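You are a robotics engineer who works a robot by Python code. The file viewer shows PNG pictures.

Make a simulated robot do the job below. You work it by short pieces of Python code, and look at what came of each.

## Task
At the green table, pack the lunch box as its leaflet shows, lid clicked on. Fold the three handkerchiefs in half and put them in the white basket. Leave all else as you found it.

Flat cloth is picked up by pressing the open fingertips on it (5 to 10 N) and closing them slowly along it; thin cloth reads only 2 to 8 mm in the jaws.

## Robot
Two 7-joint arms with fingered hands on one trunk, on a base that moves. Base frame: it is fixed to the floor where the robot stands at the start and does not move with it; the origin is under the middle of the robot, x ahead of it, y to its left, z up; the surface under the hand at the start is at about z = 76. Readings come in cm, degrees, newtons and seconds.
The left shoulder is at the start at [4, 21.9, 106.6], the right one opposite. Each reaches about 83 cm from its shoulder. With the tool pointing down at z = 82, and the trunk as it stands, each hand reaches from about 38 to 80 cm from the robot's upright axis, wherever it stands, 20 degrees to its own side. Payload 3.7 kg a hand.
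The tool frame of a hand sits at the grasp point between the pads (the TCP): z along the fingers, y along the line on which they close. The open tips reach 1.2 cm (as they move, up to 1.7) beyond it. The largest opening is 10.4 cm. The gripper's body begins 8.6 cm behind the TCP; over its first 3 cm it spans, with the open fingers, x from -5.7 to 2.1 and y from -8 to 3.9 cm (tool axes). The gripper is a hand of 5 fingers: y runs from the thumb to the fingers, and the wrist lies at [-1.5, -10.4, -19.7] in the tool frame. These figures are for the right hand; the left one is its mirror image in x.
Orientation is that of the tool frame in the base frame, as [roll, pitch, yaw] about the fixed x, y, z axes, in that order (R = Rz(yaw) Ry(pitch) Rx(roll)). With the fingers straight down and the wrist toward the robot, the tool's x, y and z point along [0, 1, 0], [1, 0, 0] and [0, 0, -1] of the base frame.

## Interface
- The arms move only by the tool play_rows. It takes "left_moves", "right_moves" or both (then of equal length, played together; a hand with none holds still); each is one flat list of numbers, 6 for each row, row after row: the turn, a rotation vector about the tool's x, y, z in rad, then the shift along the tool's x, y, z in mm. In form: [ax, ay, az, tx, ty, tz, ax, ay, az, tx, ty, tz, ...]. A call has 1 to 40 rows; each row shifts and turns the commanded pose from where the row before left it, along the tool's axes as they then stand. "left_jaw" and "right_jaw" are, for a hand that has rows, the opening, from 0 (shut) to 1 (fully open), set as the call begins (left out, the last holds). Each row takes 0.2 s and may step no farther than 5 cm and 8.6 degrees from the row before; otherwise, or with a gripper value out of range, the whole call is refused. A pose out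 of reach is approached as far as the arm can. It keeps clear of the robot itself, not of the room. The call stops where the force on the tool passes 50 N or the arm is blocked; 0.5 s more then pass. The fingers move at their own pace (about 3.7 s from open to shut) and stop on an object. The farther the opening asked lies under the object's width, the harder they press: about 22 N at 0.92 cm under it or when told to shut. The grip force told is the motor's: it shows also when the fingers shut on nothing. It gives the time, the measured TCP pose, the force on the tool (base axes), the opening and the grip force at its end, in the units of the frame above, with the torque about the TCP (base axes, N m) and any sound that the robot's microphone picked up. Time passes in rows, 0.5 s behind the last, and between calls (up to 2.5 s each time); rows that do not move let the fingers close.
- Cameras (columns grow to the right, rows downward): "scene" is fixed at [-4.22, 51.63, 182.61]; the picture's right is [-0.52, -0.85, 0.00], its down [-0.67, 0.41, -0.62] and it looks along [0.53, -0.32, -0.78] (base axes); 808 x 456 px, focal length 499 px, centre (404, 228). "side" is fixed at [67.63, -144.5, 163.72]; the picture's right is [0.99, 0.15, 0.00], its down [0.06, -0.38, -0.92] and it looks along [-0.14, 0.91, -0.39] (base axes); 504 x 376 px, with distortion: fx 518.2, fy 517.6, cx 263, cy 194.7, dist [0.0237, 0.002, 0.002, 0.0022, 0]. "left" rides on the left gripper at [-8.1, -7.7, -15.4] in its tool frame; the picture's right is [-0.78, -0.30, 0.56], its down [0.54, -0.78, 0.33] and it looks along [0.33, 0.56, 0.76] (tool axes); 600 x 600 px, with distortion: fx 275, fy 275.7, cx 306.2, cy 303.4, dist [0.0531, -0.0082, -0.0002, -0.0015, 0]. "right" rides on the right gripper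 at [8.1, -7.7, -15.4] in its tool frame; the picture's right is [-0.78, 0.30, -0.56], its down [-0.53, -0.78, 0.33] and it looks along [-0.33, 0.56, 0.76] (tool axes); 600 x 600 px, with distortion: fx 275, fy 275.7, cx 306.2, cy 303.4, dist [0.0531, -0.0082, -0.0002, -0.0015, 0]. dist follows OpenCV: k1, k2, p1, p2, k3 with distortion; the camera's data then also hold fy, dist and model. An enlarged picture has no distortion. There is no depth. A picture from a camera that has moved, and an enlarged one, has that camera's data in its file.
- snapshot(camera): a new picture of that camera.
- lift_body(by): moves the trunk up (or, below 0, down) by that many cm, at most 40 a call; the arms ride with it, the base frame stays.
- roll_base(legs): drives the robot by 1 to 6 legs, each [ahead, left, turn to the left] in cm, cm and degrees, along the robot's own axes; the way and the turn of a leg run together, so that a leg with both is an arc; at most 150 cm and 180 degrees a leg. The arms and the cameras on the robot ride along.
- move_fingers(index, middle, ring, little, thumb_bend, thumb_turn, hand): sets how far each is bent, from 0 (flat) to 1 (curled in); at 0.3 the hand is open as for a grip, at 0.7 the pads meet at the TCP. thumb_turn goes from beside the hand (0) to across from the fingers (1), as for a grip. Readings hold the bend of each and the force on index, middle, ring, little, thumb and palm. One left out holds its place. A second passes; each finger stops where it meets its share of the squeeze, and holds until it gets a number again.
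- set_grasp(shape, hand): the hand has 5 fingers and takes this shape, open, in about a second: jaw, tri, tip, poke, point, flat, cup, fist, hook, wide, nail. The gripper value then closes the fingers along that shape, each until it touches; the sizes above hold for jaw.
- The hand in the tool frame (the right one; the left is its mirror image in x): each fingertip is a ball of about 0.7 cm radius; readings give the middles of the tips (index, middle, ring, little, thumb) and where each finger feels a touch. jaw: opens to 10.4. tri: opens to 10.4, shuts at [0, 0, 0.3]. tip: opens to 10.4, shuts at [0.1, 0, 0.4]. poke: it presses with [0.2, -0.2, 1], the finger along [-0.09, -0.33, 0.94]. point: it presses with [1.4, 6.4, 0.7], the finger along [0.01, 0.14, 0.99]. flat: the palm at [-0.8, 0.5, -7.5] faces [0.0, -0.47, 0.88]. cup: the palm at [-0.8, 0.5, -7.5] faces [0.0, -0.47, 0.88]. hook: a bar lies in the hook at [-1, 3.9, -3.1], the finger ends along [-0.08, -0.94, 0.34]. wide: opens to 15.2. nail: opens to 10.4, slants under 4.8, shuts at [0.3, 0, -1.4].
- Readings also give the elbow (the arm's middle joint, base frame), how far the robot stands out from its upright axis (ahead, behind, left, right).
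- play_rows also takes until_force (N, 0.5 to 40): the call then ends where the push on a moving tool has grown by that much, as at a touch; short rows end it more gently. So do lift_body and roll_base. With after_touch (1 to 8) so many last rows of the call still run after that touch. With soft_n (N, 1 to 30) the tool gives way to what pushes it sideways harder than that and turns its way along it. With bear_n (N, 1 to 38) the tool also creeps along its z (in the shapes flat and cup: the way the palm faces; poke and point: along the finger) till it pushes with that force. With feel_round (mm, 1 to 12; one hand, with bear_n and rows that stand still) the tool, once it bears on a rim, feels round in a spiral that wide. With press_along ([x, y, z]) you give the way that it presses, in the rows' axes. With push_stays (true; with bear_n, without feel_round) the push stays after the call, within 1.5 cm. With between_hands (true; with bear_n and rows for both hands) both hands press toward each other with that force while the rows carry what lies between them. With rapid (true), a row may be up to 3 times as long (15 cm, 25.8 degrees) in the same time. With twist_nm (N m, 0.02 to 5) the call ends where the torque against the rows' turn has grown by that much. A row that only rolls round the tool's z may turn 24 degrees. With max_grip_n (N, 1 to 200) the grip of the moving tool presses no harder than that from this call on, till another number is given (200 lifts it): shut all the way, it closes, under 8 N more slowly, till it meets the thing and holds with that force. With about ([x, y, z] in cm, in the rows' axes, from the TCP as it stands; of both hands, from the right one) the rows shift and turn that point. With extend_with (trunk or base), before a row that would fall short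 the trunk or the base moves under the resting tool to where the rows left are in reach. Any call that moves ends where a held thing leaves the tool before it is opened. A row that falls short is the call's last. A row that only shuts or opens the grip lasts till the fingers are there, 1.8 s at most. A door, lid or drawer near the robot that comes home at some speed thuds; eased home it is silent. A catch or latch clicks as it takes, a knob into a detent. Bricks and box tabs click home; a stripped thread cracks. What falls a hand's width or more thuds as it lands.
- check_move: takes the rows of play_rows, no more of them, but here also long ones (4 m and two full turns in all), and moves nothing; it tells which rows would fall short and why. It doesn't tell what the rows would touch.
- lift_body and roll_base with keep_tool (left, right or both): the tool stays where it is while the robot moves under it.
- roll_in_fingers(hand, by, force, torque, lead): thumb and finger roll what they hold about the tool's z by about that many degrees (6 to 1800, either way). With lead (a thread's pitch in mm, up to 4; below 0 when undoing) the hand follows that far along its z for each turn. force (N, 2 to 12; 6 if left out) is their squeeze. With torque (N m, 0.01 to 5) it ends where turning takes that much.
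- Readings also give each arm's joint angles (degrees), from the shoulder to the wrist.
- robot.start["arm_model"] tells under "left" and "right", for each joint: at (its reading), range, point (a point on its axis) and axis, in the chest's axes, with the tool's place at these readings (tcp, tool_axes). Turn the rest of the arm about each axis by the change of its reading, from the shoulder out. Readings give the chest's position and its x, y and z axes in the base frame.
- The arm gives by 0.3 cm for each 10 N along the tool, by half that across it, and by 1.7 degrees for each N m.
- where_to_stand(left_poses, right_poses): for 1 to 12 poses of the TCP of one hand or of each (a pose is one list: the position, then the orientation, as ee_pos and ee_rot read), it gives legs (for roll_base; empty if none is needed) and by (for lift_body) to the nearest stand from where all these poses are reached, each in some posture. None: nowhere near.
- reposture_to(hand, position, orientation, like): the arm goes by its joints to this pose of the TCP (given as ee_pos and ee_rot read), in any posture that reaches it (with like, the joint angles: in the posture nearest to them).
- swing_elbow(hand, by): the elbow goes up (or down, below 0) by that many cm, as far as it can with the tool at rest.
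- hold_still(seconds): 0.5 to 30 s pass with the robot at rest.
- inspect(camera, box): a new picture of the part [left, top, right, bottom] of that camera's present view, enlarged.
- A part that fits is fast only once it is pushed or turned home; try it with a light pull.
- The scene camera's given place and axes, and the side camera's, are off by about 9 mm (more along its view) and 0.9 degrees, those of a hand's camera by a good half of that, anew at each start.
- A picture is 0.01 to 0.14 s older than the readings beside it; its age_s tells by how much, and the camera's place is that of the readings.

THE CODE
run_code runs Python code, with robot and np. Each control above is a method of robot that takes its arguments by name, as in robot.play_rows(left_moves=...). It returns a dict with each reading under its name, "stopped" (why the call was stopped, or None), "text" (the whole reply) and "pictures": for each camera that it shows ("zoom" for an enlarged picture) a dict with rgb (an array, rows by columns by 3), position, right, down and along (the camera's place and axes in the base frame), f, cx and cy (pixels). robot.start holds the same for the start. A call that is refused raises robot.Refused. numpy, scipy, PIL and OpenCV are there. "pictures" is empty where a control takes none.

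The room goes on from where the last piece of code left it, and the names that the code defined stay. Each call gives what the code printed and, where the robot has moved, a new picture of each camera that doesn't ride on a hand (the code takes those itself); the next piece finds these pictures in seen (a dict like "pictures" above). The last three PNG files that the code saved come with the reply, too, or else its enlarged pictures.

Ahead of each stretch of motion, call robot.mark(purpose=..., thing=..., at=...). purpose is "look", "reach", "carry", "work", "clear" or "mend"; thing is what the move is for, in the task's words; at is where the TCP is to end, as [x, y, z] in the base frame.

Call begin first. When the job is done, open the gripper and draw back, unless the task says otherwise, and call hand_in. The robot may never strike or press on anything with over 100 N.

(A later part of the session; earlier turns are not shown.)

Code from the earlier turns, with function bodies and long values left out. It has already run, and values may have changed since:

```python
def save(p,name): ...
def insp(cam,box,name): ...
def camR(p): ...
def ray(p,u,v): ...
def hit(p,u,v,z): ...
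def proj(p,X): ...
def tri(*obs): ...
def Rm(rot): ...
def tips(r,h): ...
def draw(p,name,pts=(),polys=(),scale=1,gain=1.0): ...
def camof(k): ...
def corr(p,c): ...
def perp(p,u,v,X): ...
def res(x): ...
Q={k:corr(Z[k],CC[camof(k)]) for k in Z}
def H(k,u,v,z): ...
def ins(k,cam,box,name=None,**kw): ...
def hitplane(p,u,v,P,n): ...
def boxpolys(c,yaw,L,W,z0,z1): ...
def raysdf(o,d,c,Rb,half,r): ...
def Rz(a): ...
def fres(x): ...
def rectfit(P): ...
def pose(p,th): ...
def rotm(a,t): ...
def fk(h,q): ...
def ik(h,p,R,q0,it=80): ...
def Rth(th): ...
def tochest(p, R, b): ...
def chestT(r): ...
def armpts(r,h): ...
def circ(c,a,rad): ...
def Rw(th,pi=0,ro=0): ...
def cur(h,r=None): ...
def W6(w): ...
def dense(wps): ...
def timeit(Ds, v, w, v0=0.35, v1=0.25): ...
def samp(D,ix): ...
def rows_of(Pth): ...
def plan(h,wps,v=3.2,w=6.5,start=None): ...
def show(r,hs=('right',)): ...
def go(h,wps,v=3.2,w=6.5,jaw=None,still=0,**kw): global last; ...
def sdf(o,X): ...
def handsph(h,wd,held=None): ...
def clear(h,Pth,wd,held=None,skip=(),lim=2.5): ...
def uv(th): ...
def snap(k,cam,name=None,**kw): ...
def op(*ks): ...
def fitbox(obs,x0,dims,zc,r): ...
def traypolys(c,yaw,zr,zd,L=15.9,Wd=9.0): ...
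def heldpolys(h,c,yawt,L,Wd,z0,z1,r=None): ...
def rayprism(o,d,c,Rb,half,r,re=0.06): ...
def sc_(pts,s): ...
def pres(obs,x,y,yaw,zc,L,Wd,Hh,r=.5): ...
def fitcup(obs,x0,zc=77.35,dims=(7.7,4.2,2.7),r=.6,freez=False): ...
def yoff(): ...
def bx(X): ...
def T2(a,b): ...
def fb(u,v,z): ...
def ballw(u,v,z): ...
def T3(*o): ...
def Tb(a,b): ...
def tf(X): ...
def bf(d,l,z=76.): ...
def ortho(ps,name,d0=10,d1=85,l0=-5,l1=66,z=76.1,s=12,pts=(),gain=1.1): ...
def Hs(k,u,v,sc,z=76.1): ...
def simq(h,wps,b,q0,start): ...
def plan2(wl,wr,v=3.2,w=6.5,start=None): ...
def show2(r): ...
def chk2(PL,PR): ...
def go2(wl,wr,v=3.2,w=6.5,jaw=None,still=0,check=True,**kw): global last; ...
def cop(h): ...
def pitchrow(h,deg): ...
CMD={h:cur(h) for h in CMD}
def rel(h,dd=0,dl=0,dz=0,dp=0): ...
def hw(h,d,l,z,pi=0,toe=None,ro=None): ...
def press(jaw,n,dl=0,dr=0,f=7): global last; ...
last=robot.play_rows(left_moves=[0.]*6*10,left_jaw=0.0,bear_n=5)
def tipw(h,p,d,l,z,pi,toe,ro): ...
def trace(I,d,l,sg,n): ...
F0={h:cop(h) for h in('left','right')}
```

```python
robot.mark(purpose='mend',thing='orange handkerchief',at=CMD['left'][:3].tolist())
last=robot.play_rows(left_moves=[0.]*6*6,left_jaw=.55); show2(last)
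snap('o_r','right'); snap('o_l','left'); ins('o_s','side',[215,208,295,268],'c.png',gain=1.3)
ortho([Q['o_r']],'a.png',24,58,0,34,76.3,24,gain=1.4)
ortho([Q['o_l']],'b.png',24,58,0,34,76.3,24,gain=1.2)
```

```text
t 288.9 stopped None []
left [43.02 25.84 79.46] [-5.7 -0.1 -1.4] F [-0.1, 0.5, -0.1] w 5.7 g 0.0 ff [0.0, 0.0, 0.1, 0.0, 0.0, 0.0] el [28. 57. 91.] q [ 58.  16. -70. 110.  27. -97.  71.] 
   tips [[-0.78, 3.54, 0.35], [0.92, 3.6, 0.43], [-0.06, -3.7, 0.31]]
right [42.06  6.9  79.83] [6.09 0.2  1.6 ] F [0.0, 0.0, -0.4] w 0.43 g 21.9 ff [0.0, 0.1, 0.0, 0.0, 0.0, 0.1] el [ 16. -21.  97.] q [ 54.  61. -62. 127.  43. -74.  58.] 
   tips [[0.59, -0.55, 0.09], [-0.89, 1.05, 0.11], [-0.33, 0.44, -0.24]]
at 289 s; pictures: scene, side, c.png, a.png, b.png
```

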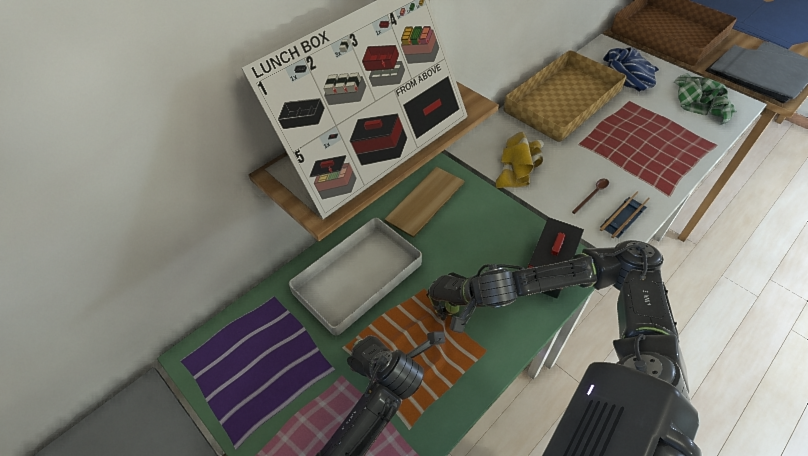

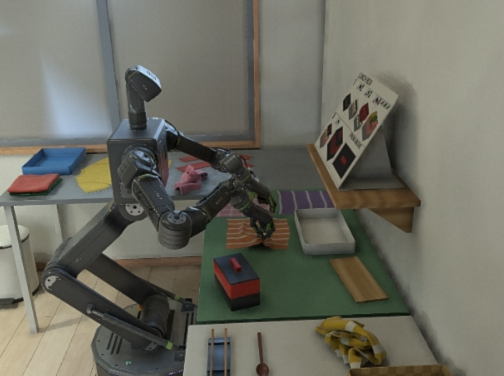

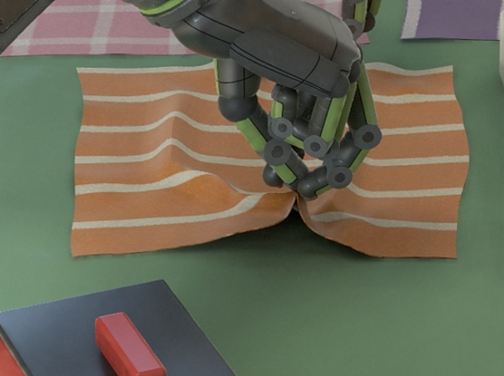

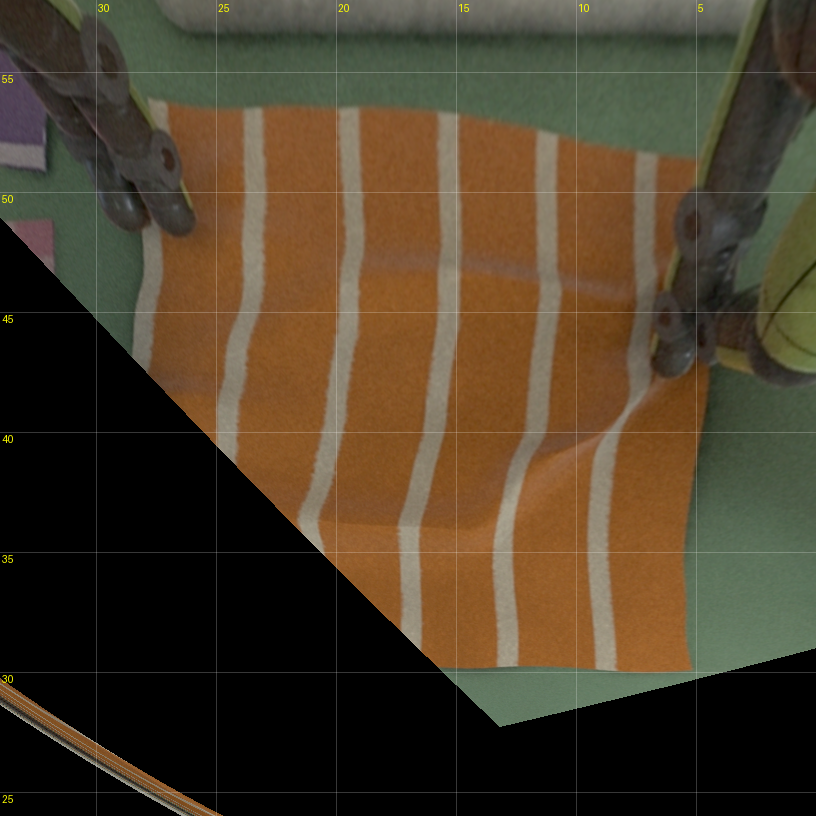

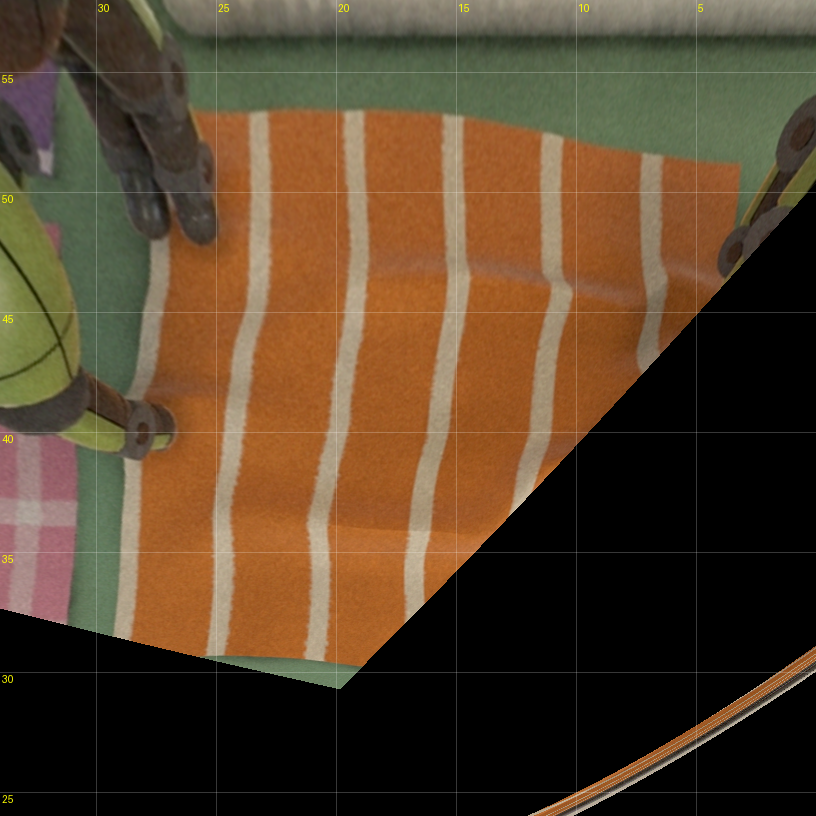

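```python
robot.mark(purpose='mend',thing='orange handkerchief',at=bf(43.65,25.7,77.05).tolist())
go('left',[hw('left',43.65,25.7,78.3,.4,6,1.2),hw('left',43.65,25.7,77.3,.4,6,1.2)],.8,3,still=2)
F0['left']=cop('left')
def press1(h,jaw,n,dp=0,f=7,**kw):
    global last
    if jaw is not None: kw[h+'_jaw']=jaw
    last=robot.play_rows(**{h+'_moves':pitchrow(h,dp)+[0.]*6*(n-1)},bear_n=f,**kw)
    CMD[h]=cur(h); show2(last)
    F,M=cop(h); F=F-F0[h][0]; M=M-F0[h][1]; print(h,'dF',F,'dM',M,'cop y %.1f'%(100*M[0]/F[2]), 'raw',cop(h)[1])
press1('left',None,6,0,9)
```

```text
t 290.5 stopped None
left [36.69 34.92 77.31  7.41  0.6  -1.3 ] F [0.2, 0.3, 0.2] M [-0.03, 0.05, -0.03] w 5.7 g 0.2 ff [0.0, 0.1, 0.0, 0.1, 0.0, 0.0] 
  q [56.5, 15.8, -71.9, 108.0, 24.4, -93.9, 71.1] el [14.3, 61.59, 89.88] chest [-8.51, 26.72, 106.44] 
  tips [[-0.78, 3.54, 0.35], [0.92, 3.6, 0.43], [2.47, -0.7, -5.52], [3.7, -0.88, -6.16], [-0.06, -3.7, 0.31]]
["left joints allow a turn about the tool's z of: [220.0, -110.0]"]
t 292.0 stopped None []
left [43.74 25.68 77.05] [-5.59  0.6  -1.4 ] F [0.1, 1.4, 9.3] w 5.8 g 0.0 ff [0.1, 0.1, 0.0, 0.0, 0.0, 0.0] el [28. 57. 90.] q [ 56.  16. -72. 108.  24. -93.  71.] 
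   tips [[-0.78, 3.54, 0.35], [0.92, 3.6, 0.43], [-0.06, -3.7, 0.31]]
right [42.03  6.89 79.84] [6.09 0.2  1.6 ] F [0.1, 0.1, -0.4] w 0.43 g 22.0 ff [0.0, 0.1, 0.0, 0.0, 0.0, 0.0] el [ 16. -21.  97.] q [ 54.  61. -62. 127.  43. -73.  58.] 
   tips [[0.59, -0.55, 0.09], [-0.89, 1.05, 0.11], [-0.33, 0.44, -0.24]]
left dF [ 0.48  0.1  -7.15] dM [ 0.21 -0.   -0.05] cop y -3.0 raw [ 0.27 -0.03 -0.02]
at 292 s; pictures: scene, side
```

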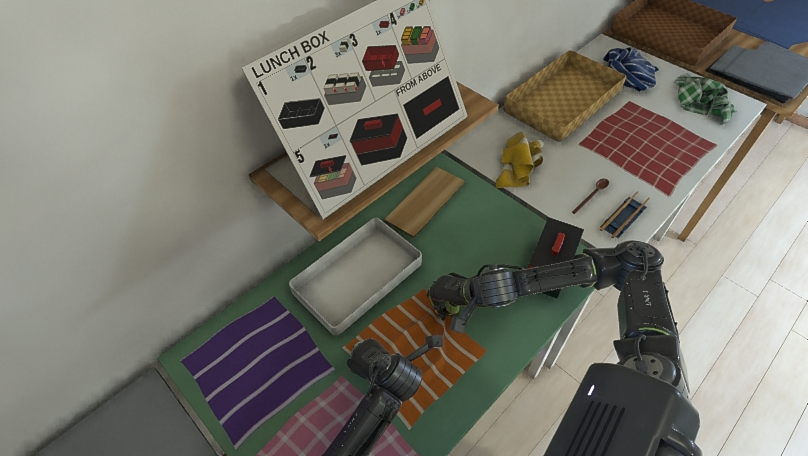

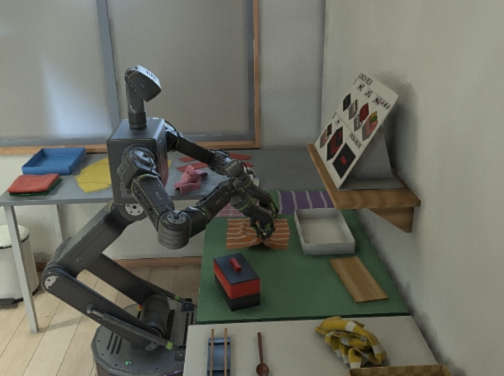

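```python
press1('left',None,3,-.5,9)
robot.mark(purpose='work',thing='orange handkerchief',at=CMD['left'][:3].tolist())
press1('left',.22,7,0,9)
ins('z1','right',[0,70,170,240],'a.png',gain=1.7)
ins('z3','left',[200,250,400,450],'b.png',gain=1.4)
```

```text
t 292.9 stopped None []
left [43.75 25.66 77.04] [-5.79  0.3  -1.3 ] F [-0.2, 1.8, 9.5] w 5.8 g 0.0 ff [0.0, 0.1, 0.0, 0.0, 0.1, 0.0] el [28. 57. 90.] q [ 56.  16. -72. 107.  24. -93.  71.] 
   tips [[-0.78, 3.54, 0.35], [0.91, 3.63, 0.25], [-0.06, -3.7, 0.31]]
right [42.02  6.92 79.86] [6.09 0.3  1.6 ] F [0.2, 0.0, -0.4] w 0.43 g 21.7 ff [0.0, 0.0, 0.0, 0.1, 0.0, 0.0] el [ 16. -21.  97.] q [ 54.  61. -62. 127.  43. -73.  58.] 
   tips [[0.59, -0.55, 0.09], [-0.89, 1.05, 0.11], [-0.33, 0.44, -0.24]]
left dF [ 1.15 -0.55 -8.55] dM [-0.09  0.07 -0.05] cop y 1.1 raw [-0.04  0.05 -0.02]
t 295.6 stopped None []
left [43.93 25.69 76.98] [-5.79  0.5  -1.5 ] F [2.6, 2.9, 9.4] w 1.43 g 0.7 ff [0.1, 0.0, 0.0, 0.0, 1.5, 0.0] el [28. 57. 90.] q [ 56.  16. -72. 107.  24. -93.  71.] 
   tips [[-0.85, 0.85, 0.3], [0.92, 2.27, 0.31], [0.09, -0.89, 0.26]]
right [42.05  6.91 79.83] [6.09 0.2  1.6 ] F [0.0, 0.1, -0.2] w 0.43 g 21.6 ff [0.0, 0.0, 0.1, 0.1, 0.0, 0.0] el [ 16. -21.  97.] q [ 54.  61. -62. 127.  43. -73.  58.] 
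   tips [[0.59, -0.55, 0.09], [-0.89, 1.05, 0.11], [-0.33, 0.44, -0.24]]
left dF [ 0.99  2.6  -8.37] dM [-0.06 -0.05  0.  ] cop y 0.8 raw [-0.01 -0.07  0.03]
at 296 s; pictures: scene, side, a.png, b.png
```

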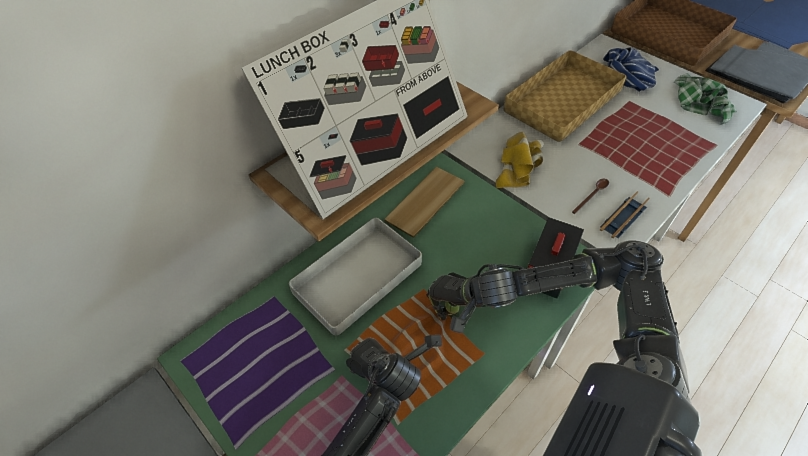

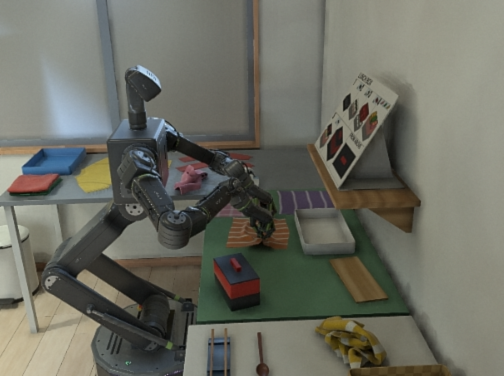

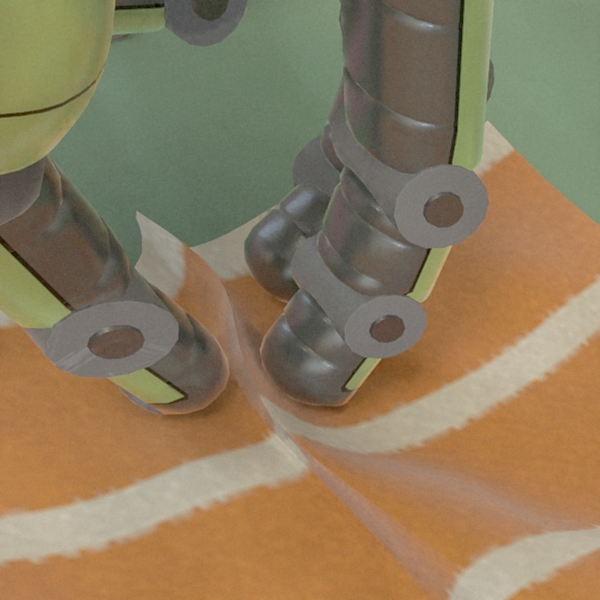

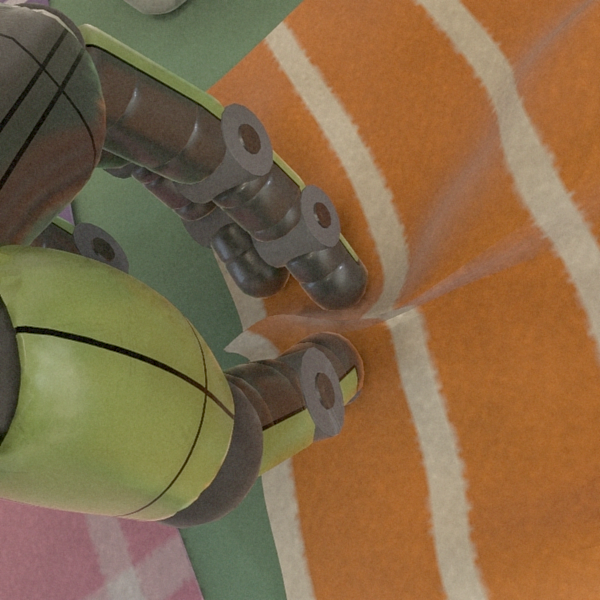

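```python
press1('left',0,8,0,7)
ins('z1','right',[0,70,170,240],'a.png',gain=1.7)
print(last['left_width'],last['left_grip_force'])
if last['left_grip_force']>10:
    robot.mark(purpose='carry',thing='orange handkerchief',at=bf(42.4,6.9,81).tolist())
    go2([rel('left',dz=3.6,dd=-.3,dl=-.1)],[rel('right',dz=1.2,dd=.3)],v=.8)
    ins('o_s','side',[225,208,295,260],'b.png',gain=1.3); snap('o_r','right','c.png',gain=1.4)
```

```text
t 297.6 stopped None []
left [43.76 25.4  77.11] [-6.19  0.4  -1.7 ] F [3.0, -3.3, 6.9] w 0.43 g 21.8 ff [0.0, 0.0, 0.0, 0.0, 0.0, 0.0] el [28. 57. 90.] q [ 56.  16. -72. 107.  25. -93.  70.] 
   tips [[-0.23, 0.8, 0.49], [0.86, 1.23, 0.12], [0.37, -0.38, 0.1]]
right [42.05  6.89 79.84] [6.09 0.2  1.6 ] F [0.2, 0.0, -0.2] w 0.43 g 21.5 ff [0.0, 0.1, 0.1, 0.0, 0.0, 0.1] el [ 16. -21.  97.] q [ 54.  61. -62. 127.  43. -74.  58.] 
   tips [[0.59, -0.55, 0.09], [-0.89, 1.05, 0.11], [-0.33, 0.44, -0.24]]
left dF [-2.1   3.01 -7.03] dM [-0.05 -0.05  0.02] cop y 0.8 raw [-0.   -0.07  0.05]
0.43 21.8
t 299.3 stopped None []
left [43.43 25.51 80.25] [-6.  -0.1 -1.4] F [0.3, 0.3, 0.6] w 0.4 g 22.2 ff [0.0, 0.1, 0.0, 0.1, 0.0, 0.0] el [29. 56. 91.] q [ 59.  15. -69. 109.  28. -98.  70.] 
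   tips [[-0.23, 0.8, 0.49], [0.91, 1.15, 0.15], [0.37, -0.38, 0.1]]
right [42.35  6.93 80.96] [6.09 0.2  1.6 ] F [0.2, -0.1, -0.4] w 0.43 g 21.7 ff [0.0, 0.0, 0.0, 0.1, 0.0, 0.1] el [ 16. -21.  98.] q [ 55.  61. -62. 127.  45. -75.  58.] 
   tips [[0.59, -0.55, 0.09], [-0.89, 1.05, 0.11], [-0.33, 0.44, -0.24]]
at 299 s; pictures: scene, side, a.png, b.png, c.png
```

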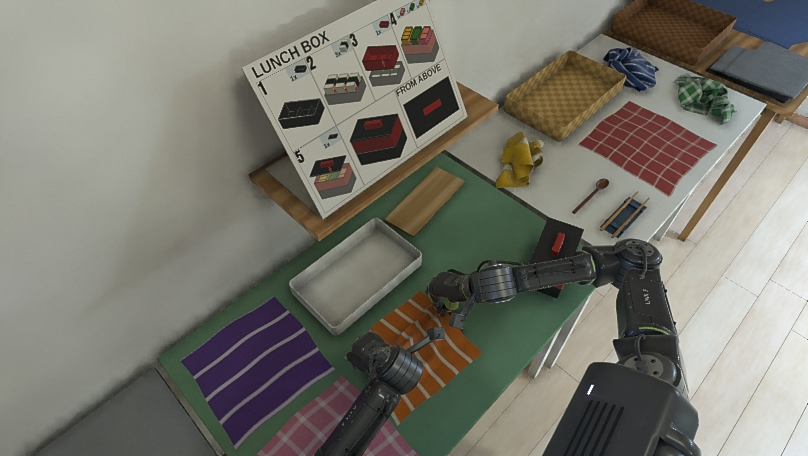

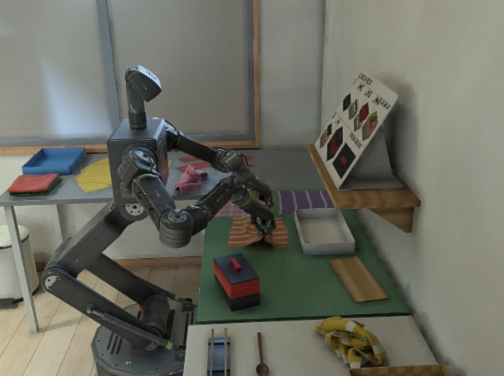

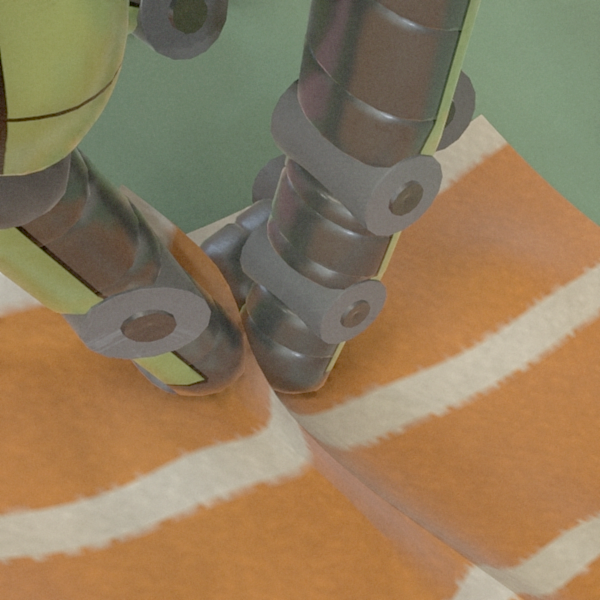

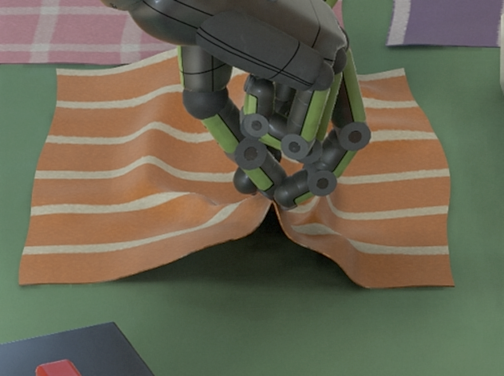

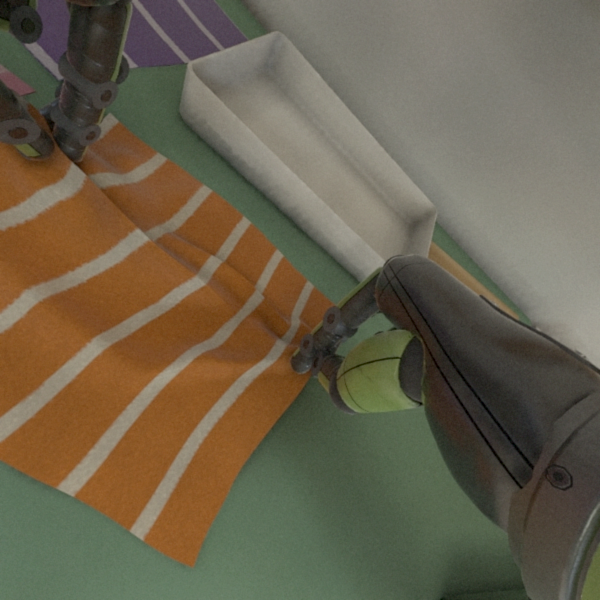

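```python
robot.mark(purpose='carry',thing='orange handkerchief',at=bf(49,3.0,95.2).tolist())
wl=[hw('left',43.3,25.3,85,4,6,2),hw('left',44.5,23.8,91,14,6,2),hw('left',49,21.65,94.8,25,6,2)]
wr=[hw('right',42.7,6.65,85.4,4,6,2),hw('right',44.2,5.15,91.4,14,6,2),hw('right',49,2.95,95.2,25,6,2)]
PL,PR=plan2(wl,wr,1.6,4); print(chk2(PL,PR)); clear('left',PL,.5,skip=('table',)); clear('right',PR,.5,skip=('table',))
go2(wl,wr,1.6,4)
ins('o_s','side',[225,170,345,260],'a.png',gain=1.3); snap('o_r','right','b.png',gain=1.4); snap('o_l','left','c.png',gain=1.2)
```

```text
every row is in reach
13 rows {}
13 rows {}
t 303.1 stopped None []
left [49.07 21.76 94.28] [-5.77 24.39 -1.54] F [0.3, 0.4, -0.1] w 0.37 g 22.1 ff [0.1, 0.0, 0.0, 0.0, 0.0, 0.0] el [ 32.  54. 100.] q [ 77.  11. -75. 109.  20. -97.  77.] 
   tips [[-0.23, 0.8, 0.49], [0.86, 1.25, 0.08], [0.36, -0.33, 0.04]]
right [48.92  2.96 95.16] [ 6.   25.19  1.88] F [-0.3, 0.2, -0.3] w 0.43 g 21.7 ff [0.0, 0.0, 0.1, 0.1, 0.0, 0.1] el [ 13. -23. 101.] q [ 60.  69. -50. 128.  41. -63.  55.] 
   tips [[0.59, -0.55, 0.09], [-0.89, 1.05, 0.11], [-0.33, 0.44, -0.24]]
at 303 s; pictures: scene, side, a.png, b.png, c.png
```

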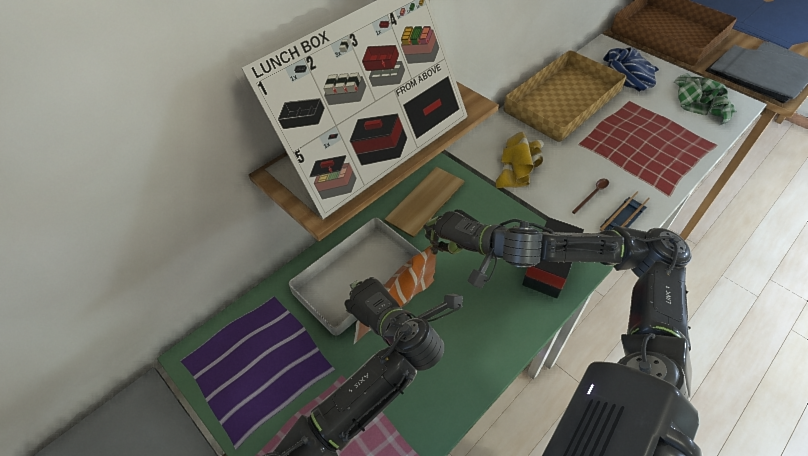

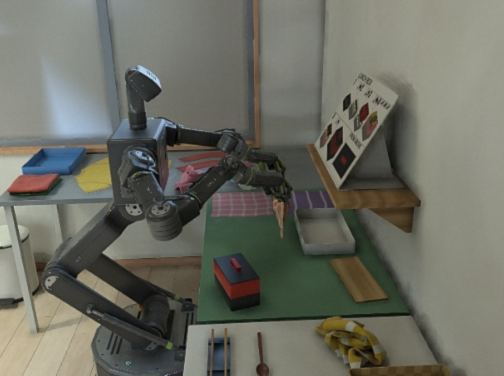

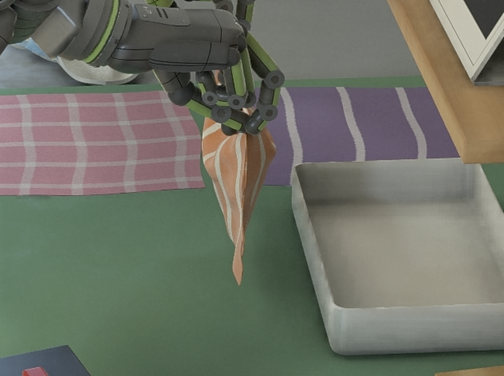

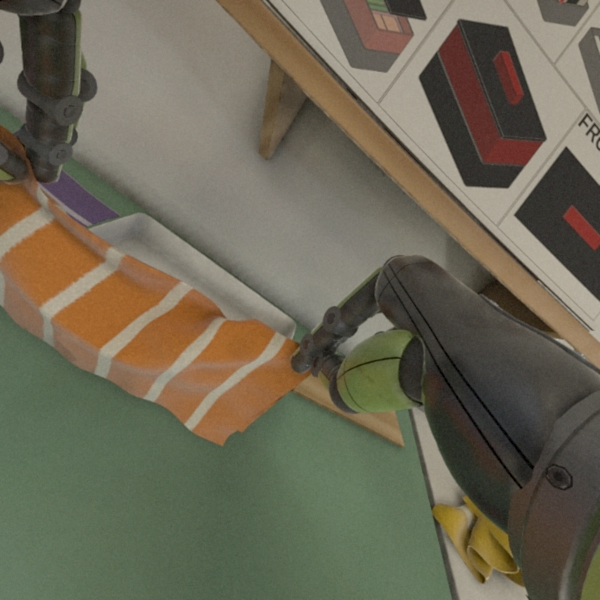

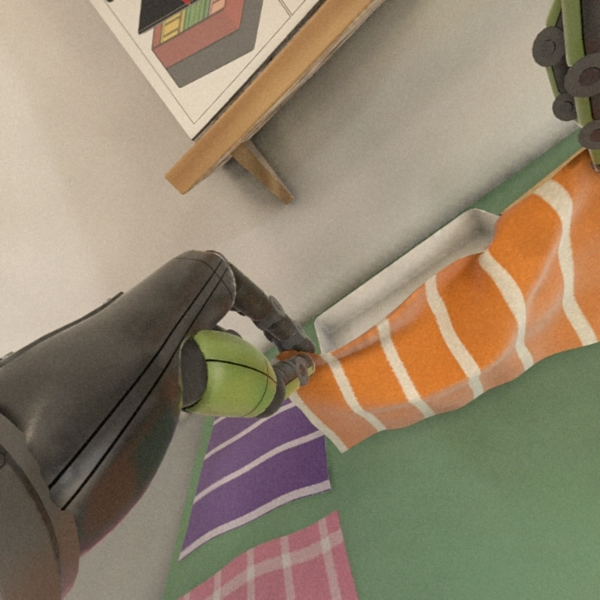

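```python
ins('o_c','scene',[280,210,460,360],'a.png',gain=1.1)
ins('z2','side',[262,192,302,246],'b.png',gain=1.4)
ins('z1','right',[150,330,330,470],'c.png',gain=1.7)
print(Q['o_c']['rgb'].shape,Q['z2']['rgb'].shape,Q['z1']['rgb'].shape)
```

```text
(456, 808, 3) (376, 504, 3) (600, 600, 3)
at 303 s; pictures: a.png, b.png, c.png
```

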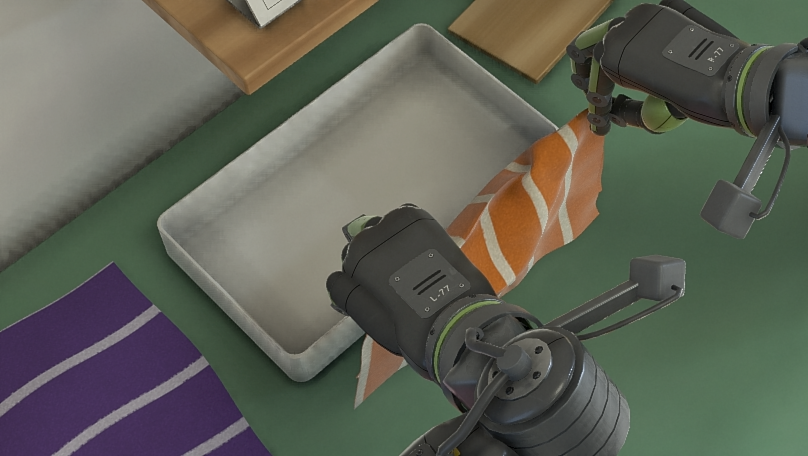

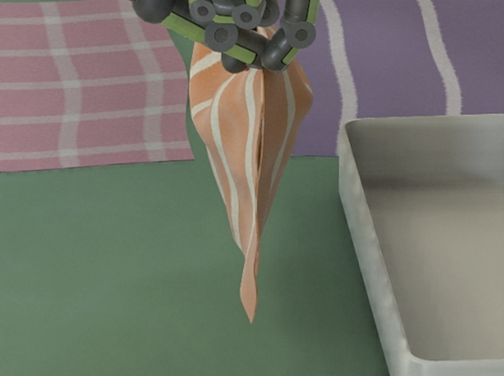

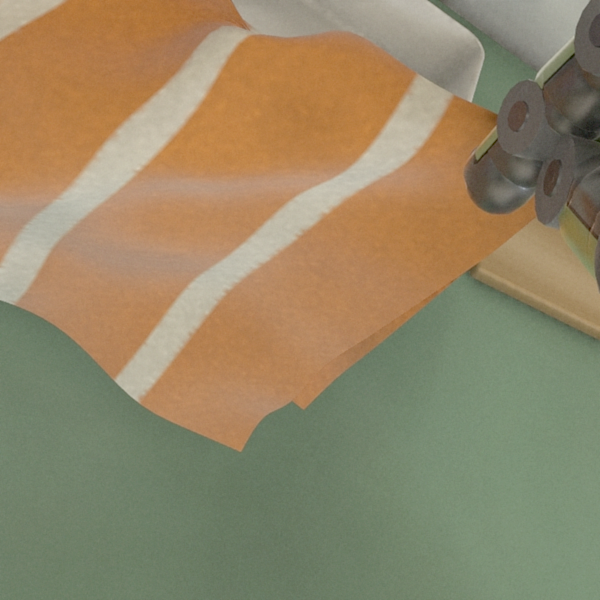

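```python
for nm,o in dict(NR=[(Q['z1'],241,451),(Q['z2'],251,322),(Q['o_c'],600,212)],FR=[(Q['z1'],304,409),(Q['z2'],257,277)],NL=[(Q['o_l'],342,452),(Q['o_c'],354,408)]).items():
    X,e=tri(*o); print(nm,tf(X),e)
ortho([Q['o_c']],'a.png',50,80,-8,32,80.4,20,gain=1.2)
ortho([Q['o_c']],'b.png',50,80,-8,32,76.4,20,gain=1.2)
```

```text
NR [49.16  2.08 81.09] [0.19 0.11 0.17]
FR [49.41  1.83 83.66] [0.1 0.1]
NL [50.04 26.58 82.1 ] [0. 0.]
at 303 s; pictures: a.png, b.png
```

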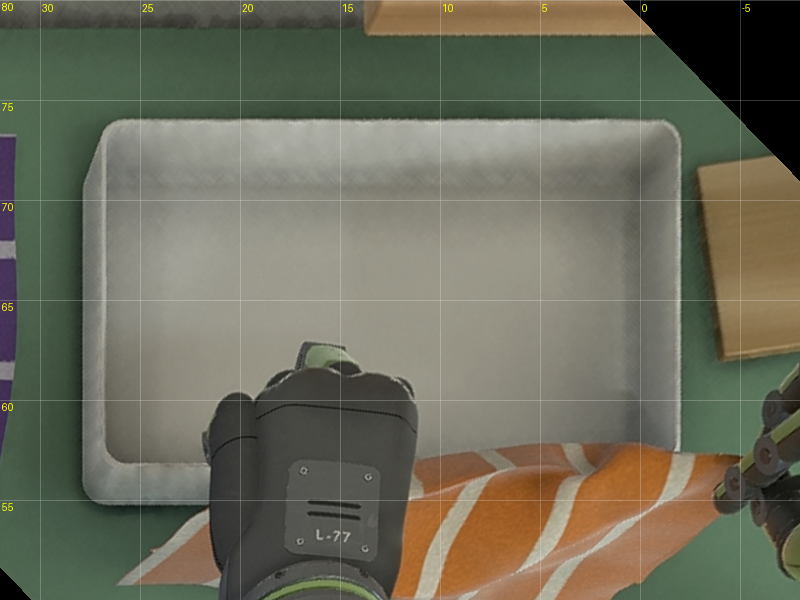

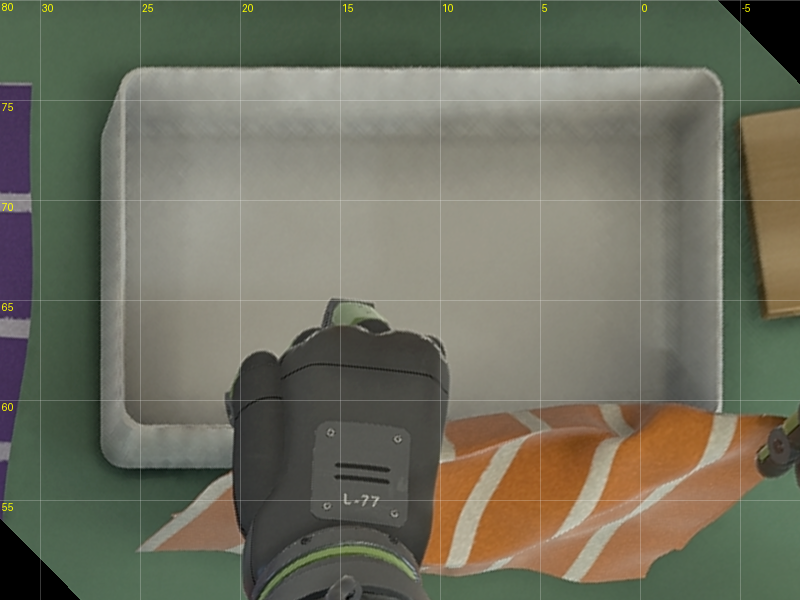

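```python
wl=[hw('left',57,21.0,94.2,32,6,2),hw('left',64,20.8,90.9,33,6,2),hw('left',71.5,20.8,89.4,30,6,2)]
wr=[hw('right',57,1.85,95.7,32,6,2),hw('right',64.3,1.55,92.6,33,6,2),hw('right',72.1,1.55,91.3,30,6,2)]
PL,PR=plan2(wl,wr,1.8,4)
def laypath(zo=0,do=0,dz_l=-1.9,dd_l=-.7):
    L=[(70.8,20.8,87.7,29),(70.4,20.9,86.2,28),(66.2,21.3,83.3,24),(63.7,21.55,80.9,20),(62.3,21.7,79.5,18)]
    R=[(71.5,1.55,89.6,29),(71.1,1.65,88.1,28),(66.5,2.05,85.0,24),(63.4,2.3,82.0,20),(61.6,2.45,80.1,18)]
    return [hw('left',d+do,l,z+zo,p,6,2) for d,l,z,p in L],[hw('right',d+do,l,z+zo,p,6,2) for d,l,z,p in R]
wl2,wr2=laypath()
A,B=plan2(wl2,wr2,1.0,4,start={'left':PL[-1],'right':PR[-1]})
t=chk2(np.r_[PL,A[1:]],np.r_[PR,B[1:]]); print(t)
for h,P in(('left',PL),('right',PR),('left',A),('right',B)): clear(h,P,.5,skip=('table',),lim=4)
print(len(PL),len(A))
```

```text
every row is in reach
16 rows {'shelf': (2.69, 'sph9', 'row9.0')}
16 rows {'shelf': (1.07, 'sph9', 'row10.0')}
18 rows {'shelf': (3.92, 'sph10', 'row0.0'), 'basket': (-2.9, 'sph0', 'row18.8')}
18 rows {'shelf': (1.99, 'sph10', 'row0.0'), 'basket': (-2.3, 'sph0', 'row18.8')}
17 19
at 303 s; pictures: scene, side
```

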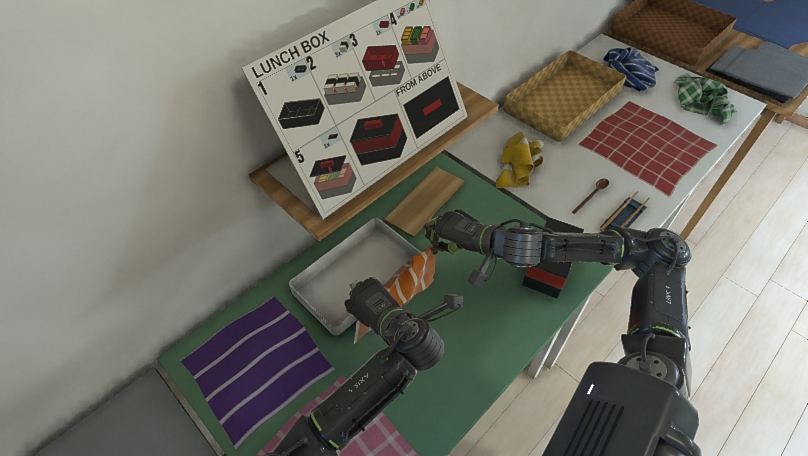

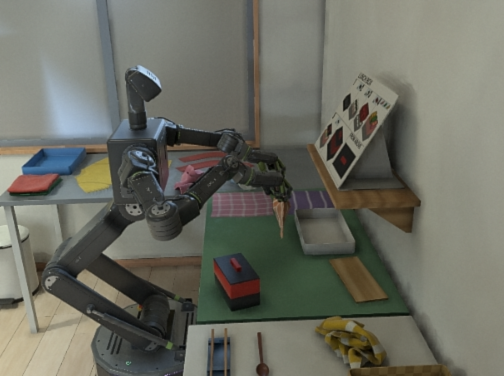

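```python
wl=[hw('left',57,21.0,94.0,35,6,2),hw('left',64,20.8,90.5,36,6,2),hw('left',71.5,20.8,89.4,32,6,2)]
wr=[hw('right',57,1.85,95.5,35,6,2),hw('right',64.3,1.55,92.2,36,6,2),hw('right',72.1,1.55,91.3,32,6,2)]
PL,PR=plan2(wl,wr,1.7,4); clear('right',PR,.5,skip=('table',),lim=4)
robot.mark(purpose='carry',thing='orange handkerchief',at=[float(x) for x in wr[-1][:3]])
go2(wl,wr,1.7,4)
ins('o_s','side',[290,185,370,260],'a.png',gain=1.4); snap('o_r','right','b.png',gain=1.5); snap('o_l','left','c.png',gain=1.2)
```

```text
16 rows {'shelf': (1.9, 'sph9', 'row11.0')}
t 305.3 stopped stopped in row 10 (right hand): the held thing left the tool; the commanded pose is now the measured one []
left [62.33 21.04 90.57] [-6.46 35.29 -1.1 ] F [0.2, 0.5, -0.1] w 0.37 g 21.6 ff [0.0, 0.0, 0.1, 0.0, 0.1, 0.1] el [32. 53. 99.] q [ 75.   8. -81.  84.   6. -69.  78.] 
   tips [[-0.14, 0.82, 0.48], [0.86, 1.25, 0.08], [0.36, -0.33, 0.04]]
right [62.45  1.62 92.84] [ 6.22 35.69  1.85] F [-0.3, 0.1, -0.3] w 0.0 g 0.0 ff [0.1, 0.1, 0.1, 0.1, 0.1, 0.0] el [ 19. -19.  97.] q [ 59.  55. -54. 101.  28. -42.  50.] 
   tips [[0.66, -0.15, 0.21], [-0.93, 1.24, 0.38], [-0.21, 0.34, -0.11]]
at 306 s; pictures: scene, side, a.png, b.png, c.png
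```

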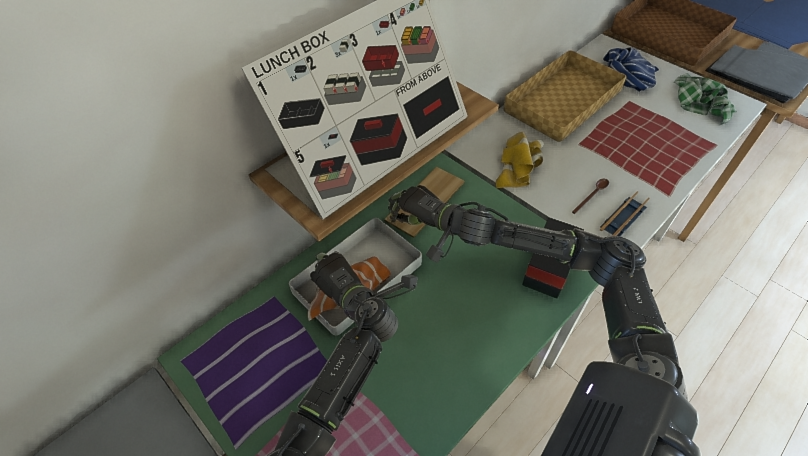

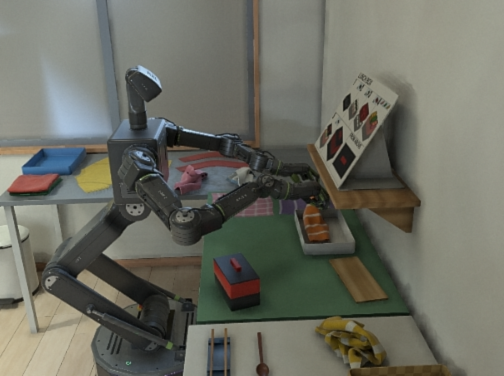

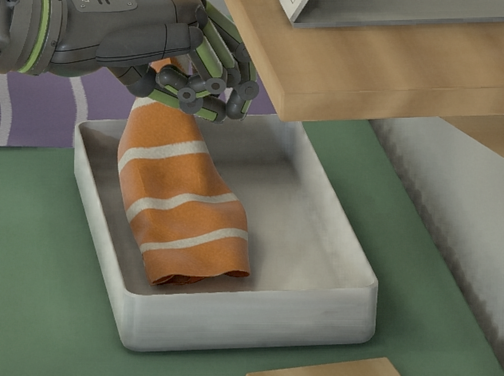

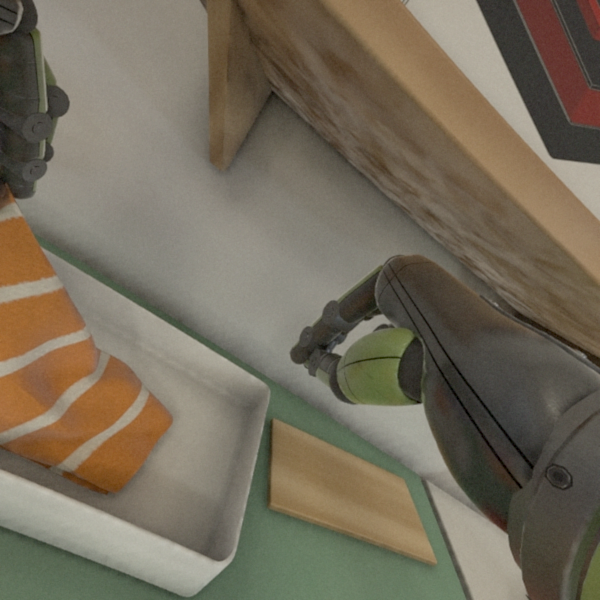

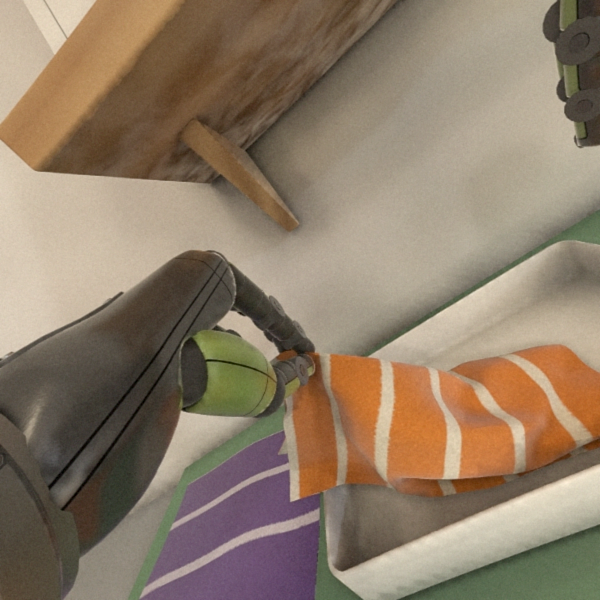

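```python
ins('o_c','scene',[280,210,440,345],'a.png',gain=1.1)
ins('z1','right',[0,310,200,510],'b.png',gain=1.7)
ins('z2','side',[300,215,340,245],'c.png',gain=1.5)
```

```text
at 306 s; pictures: a.png, b.png, c.png
```

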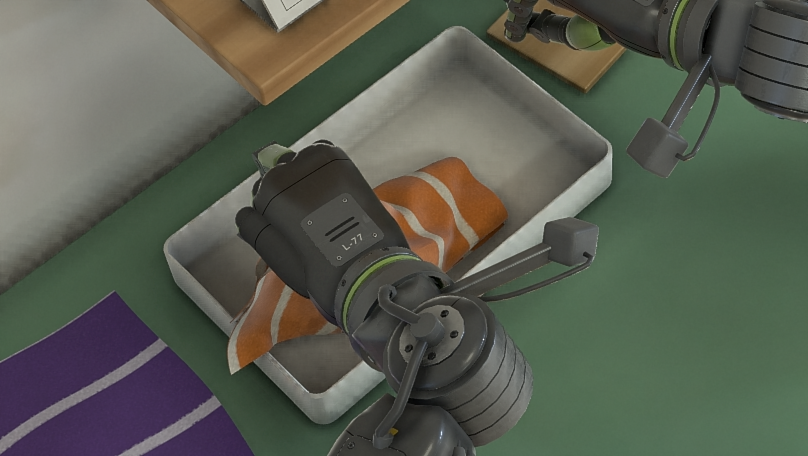

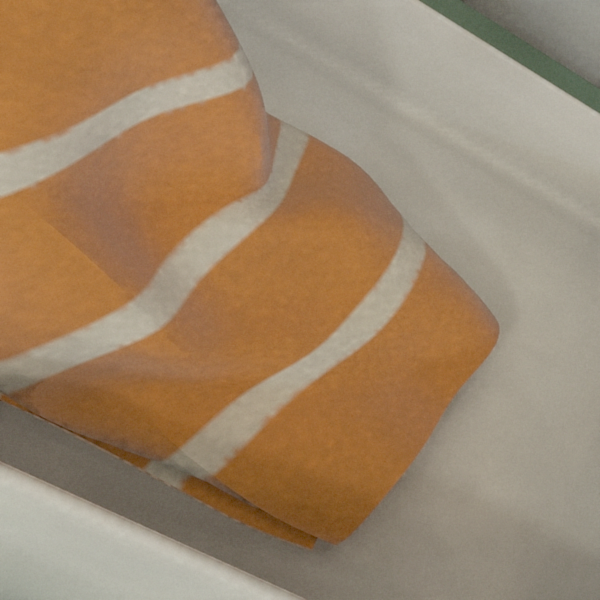

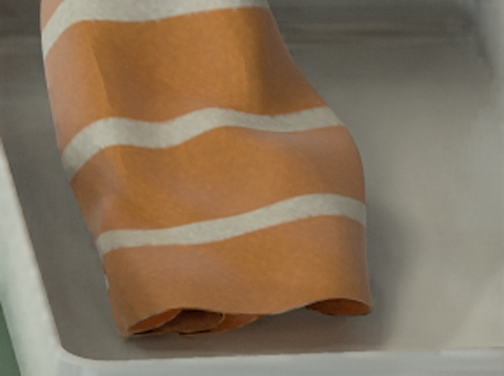

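```python
ortho([Q['o_r']],'a.png',52,78,-5,31,76.8,22,gain=1.5)
ortho([Q['o_c']],'b.png',52,78,-5,31,76.8,22,gain=1.2)
ins('z3','left',[260,300,600,560],'c.png',gain=1.3)
```

```text
at 306 s; pictures: a.png, b.png, c.png
```

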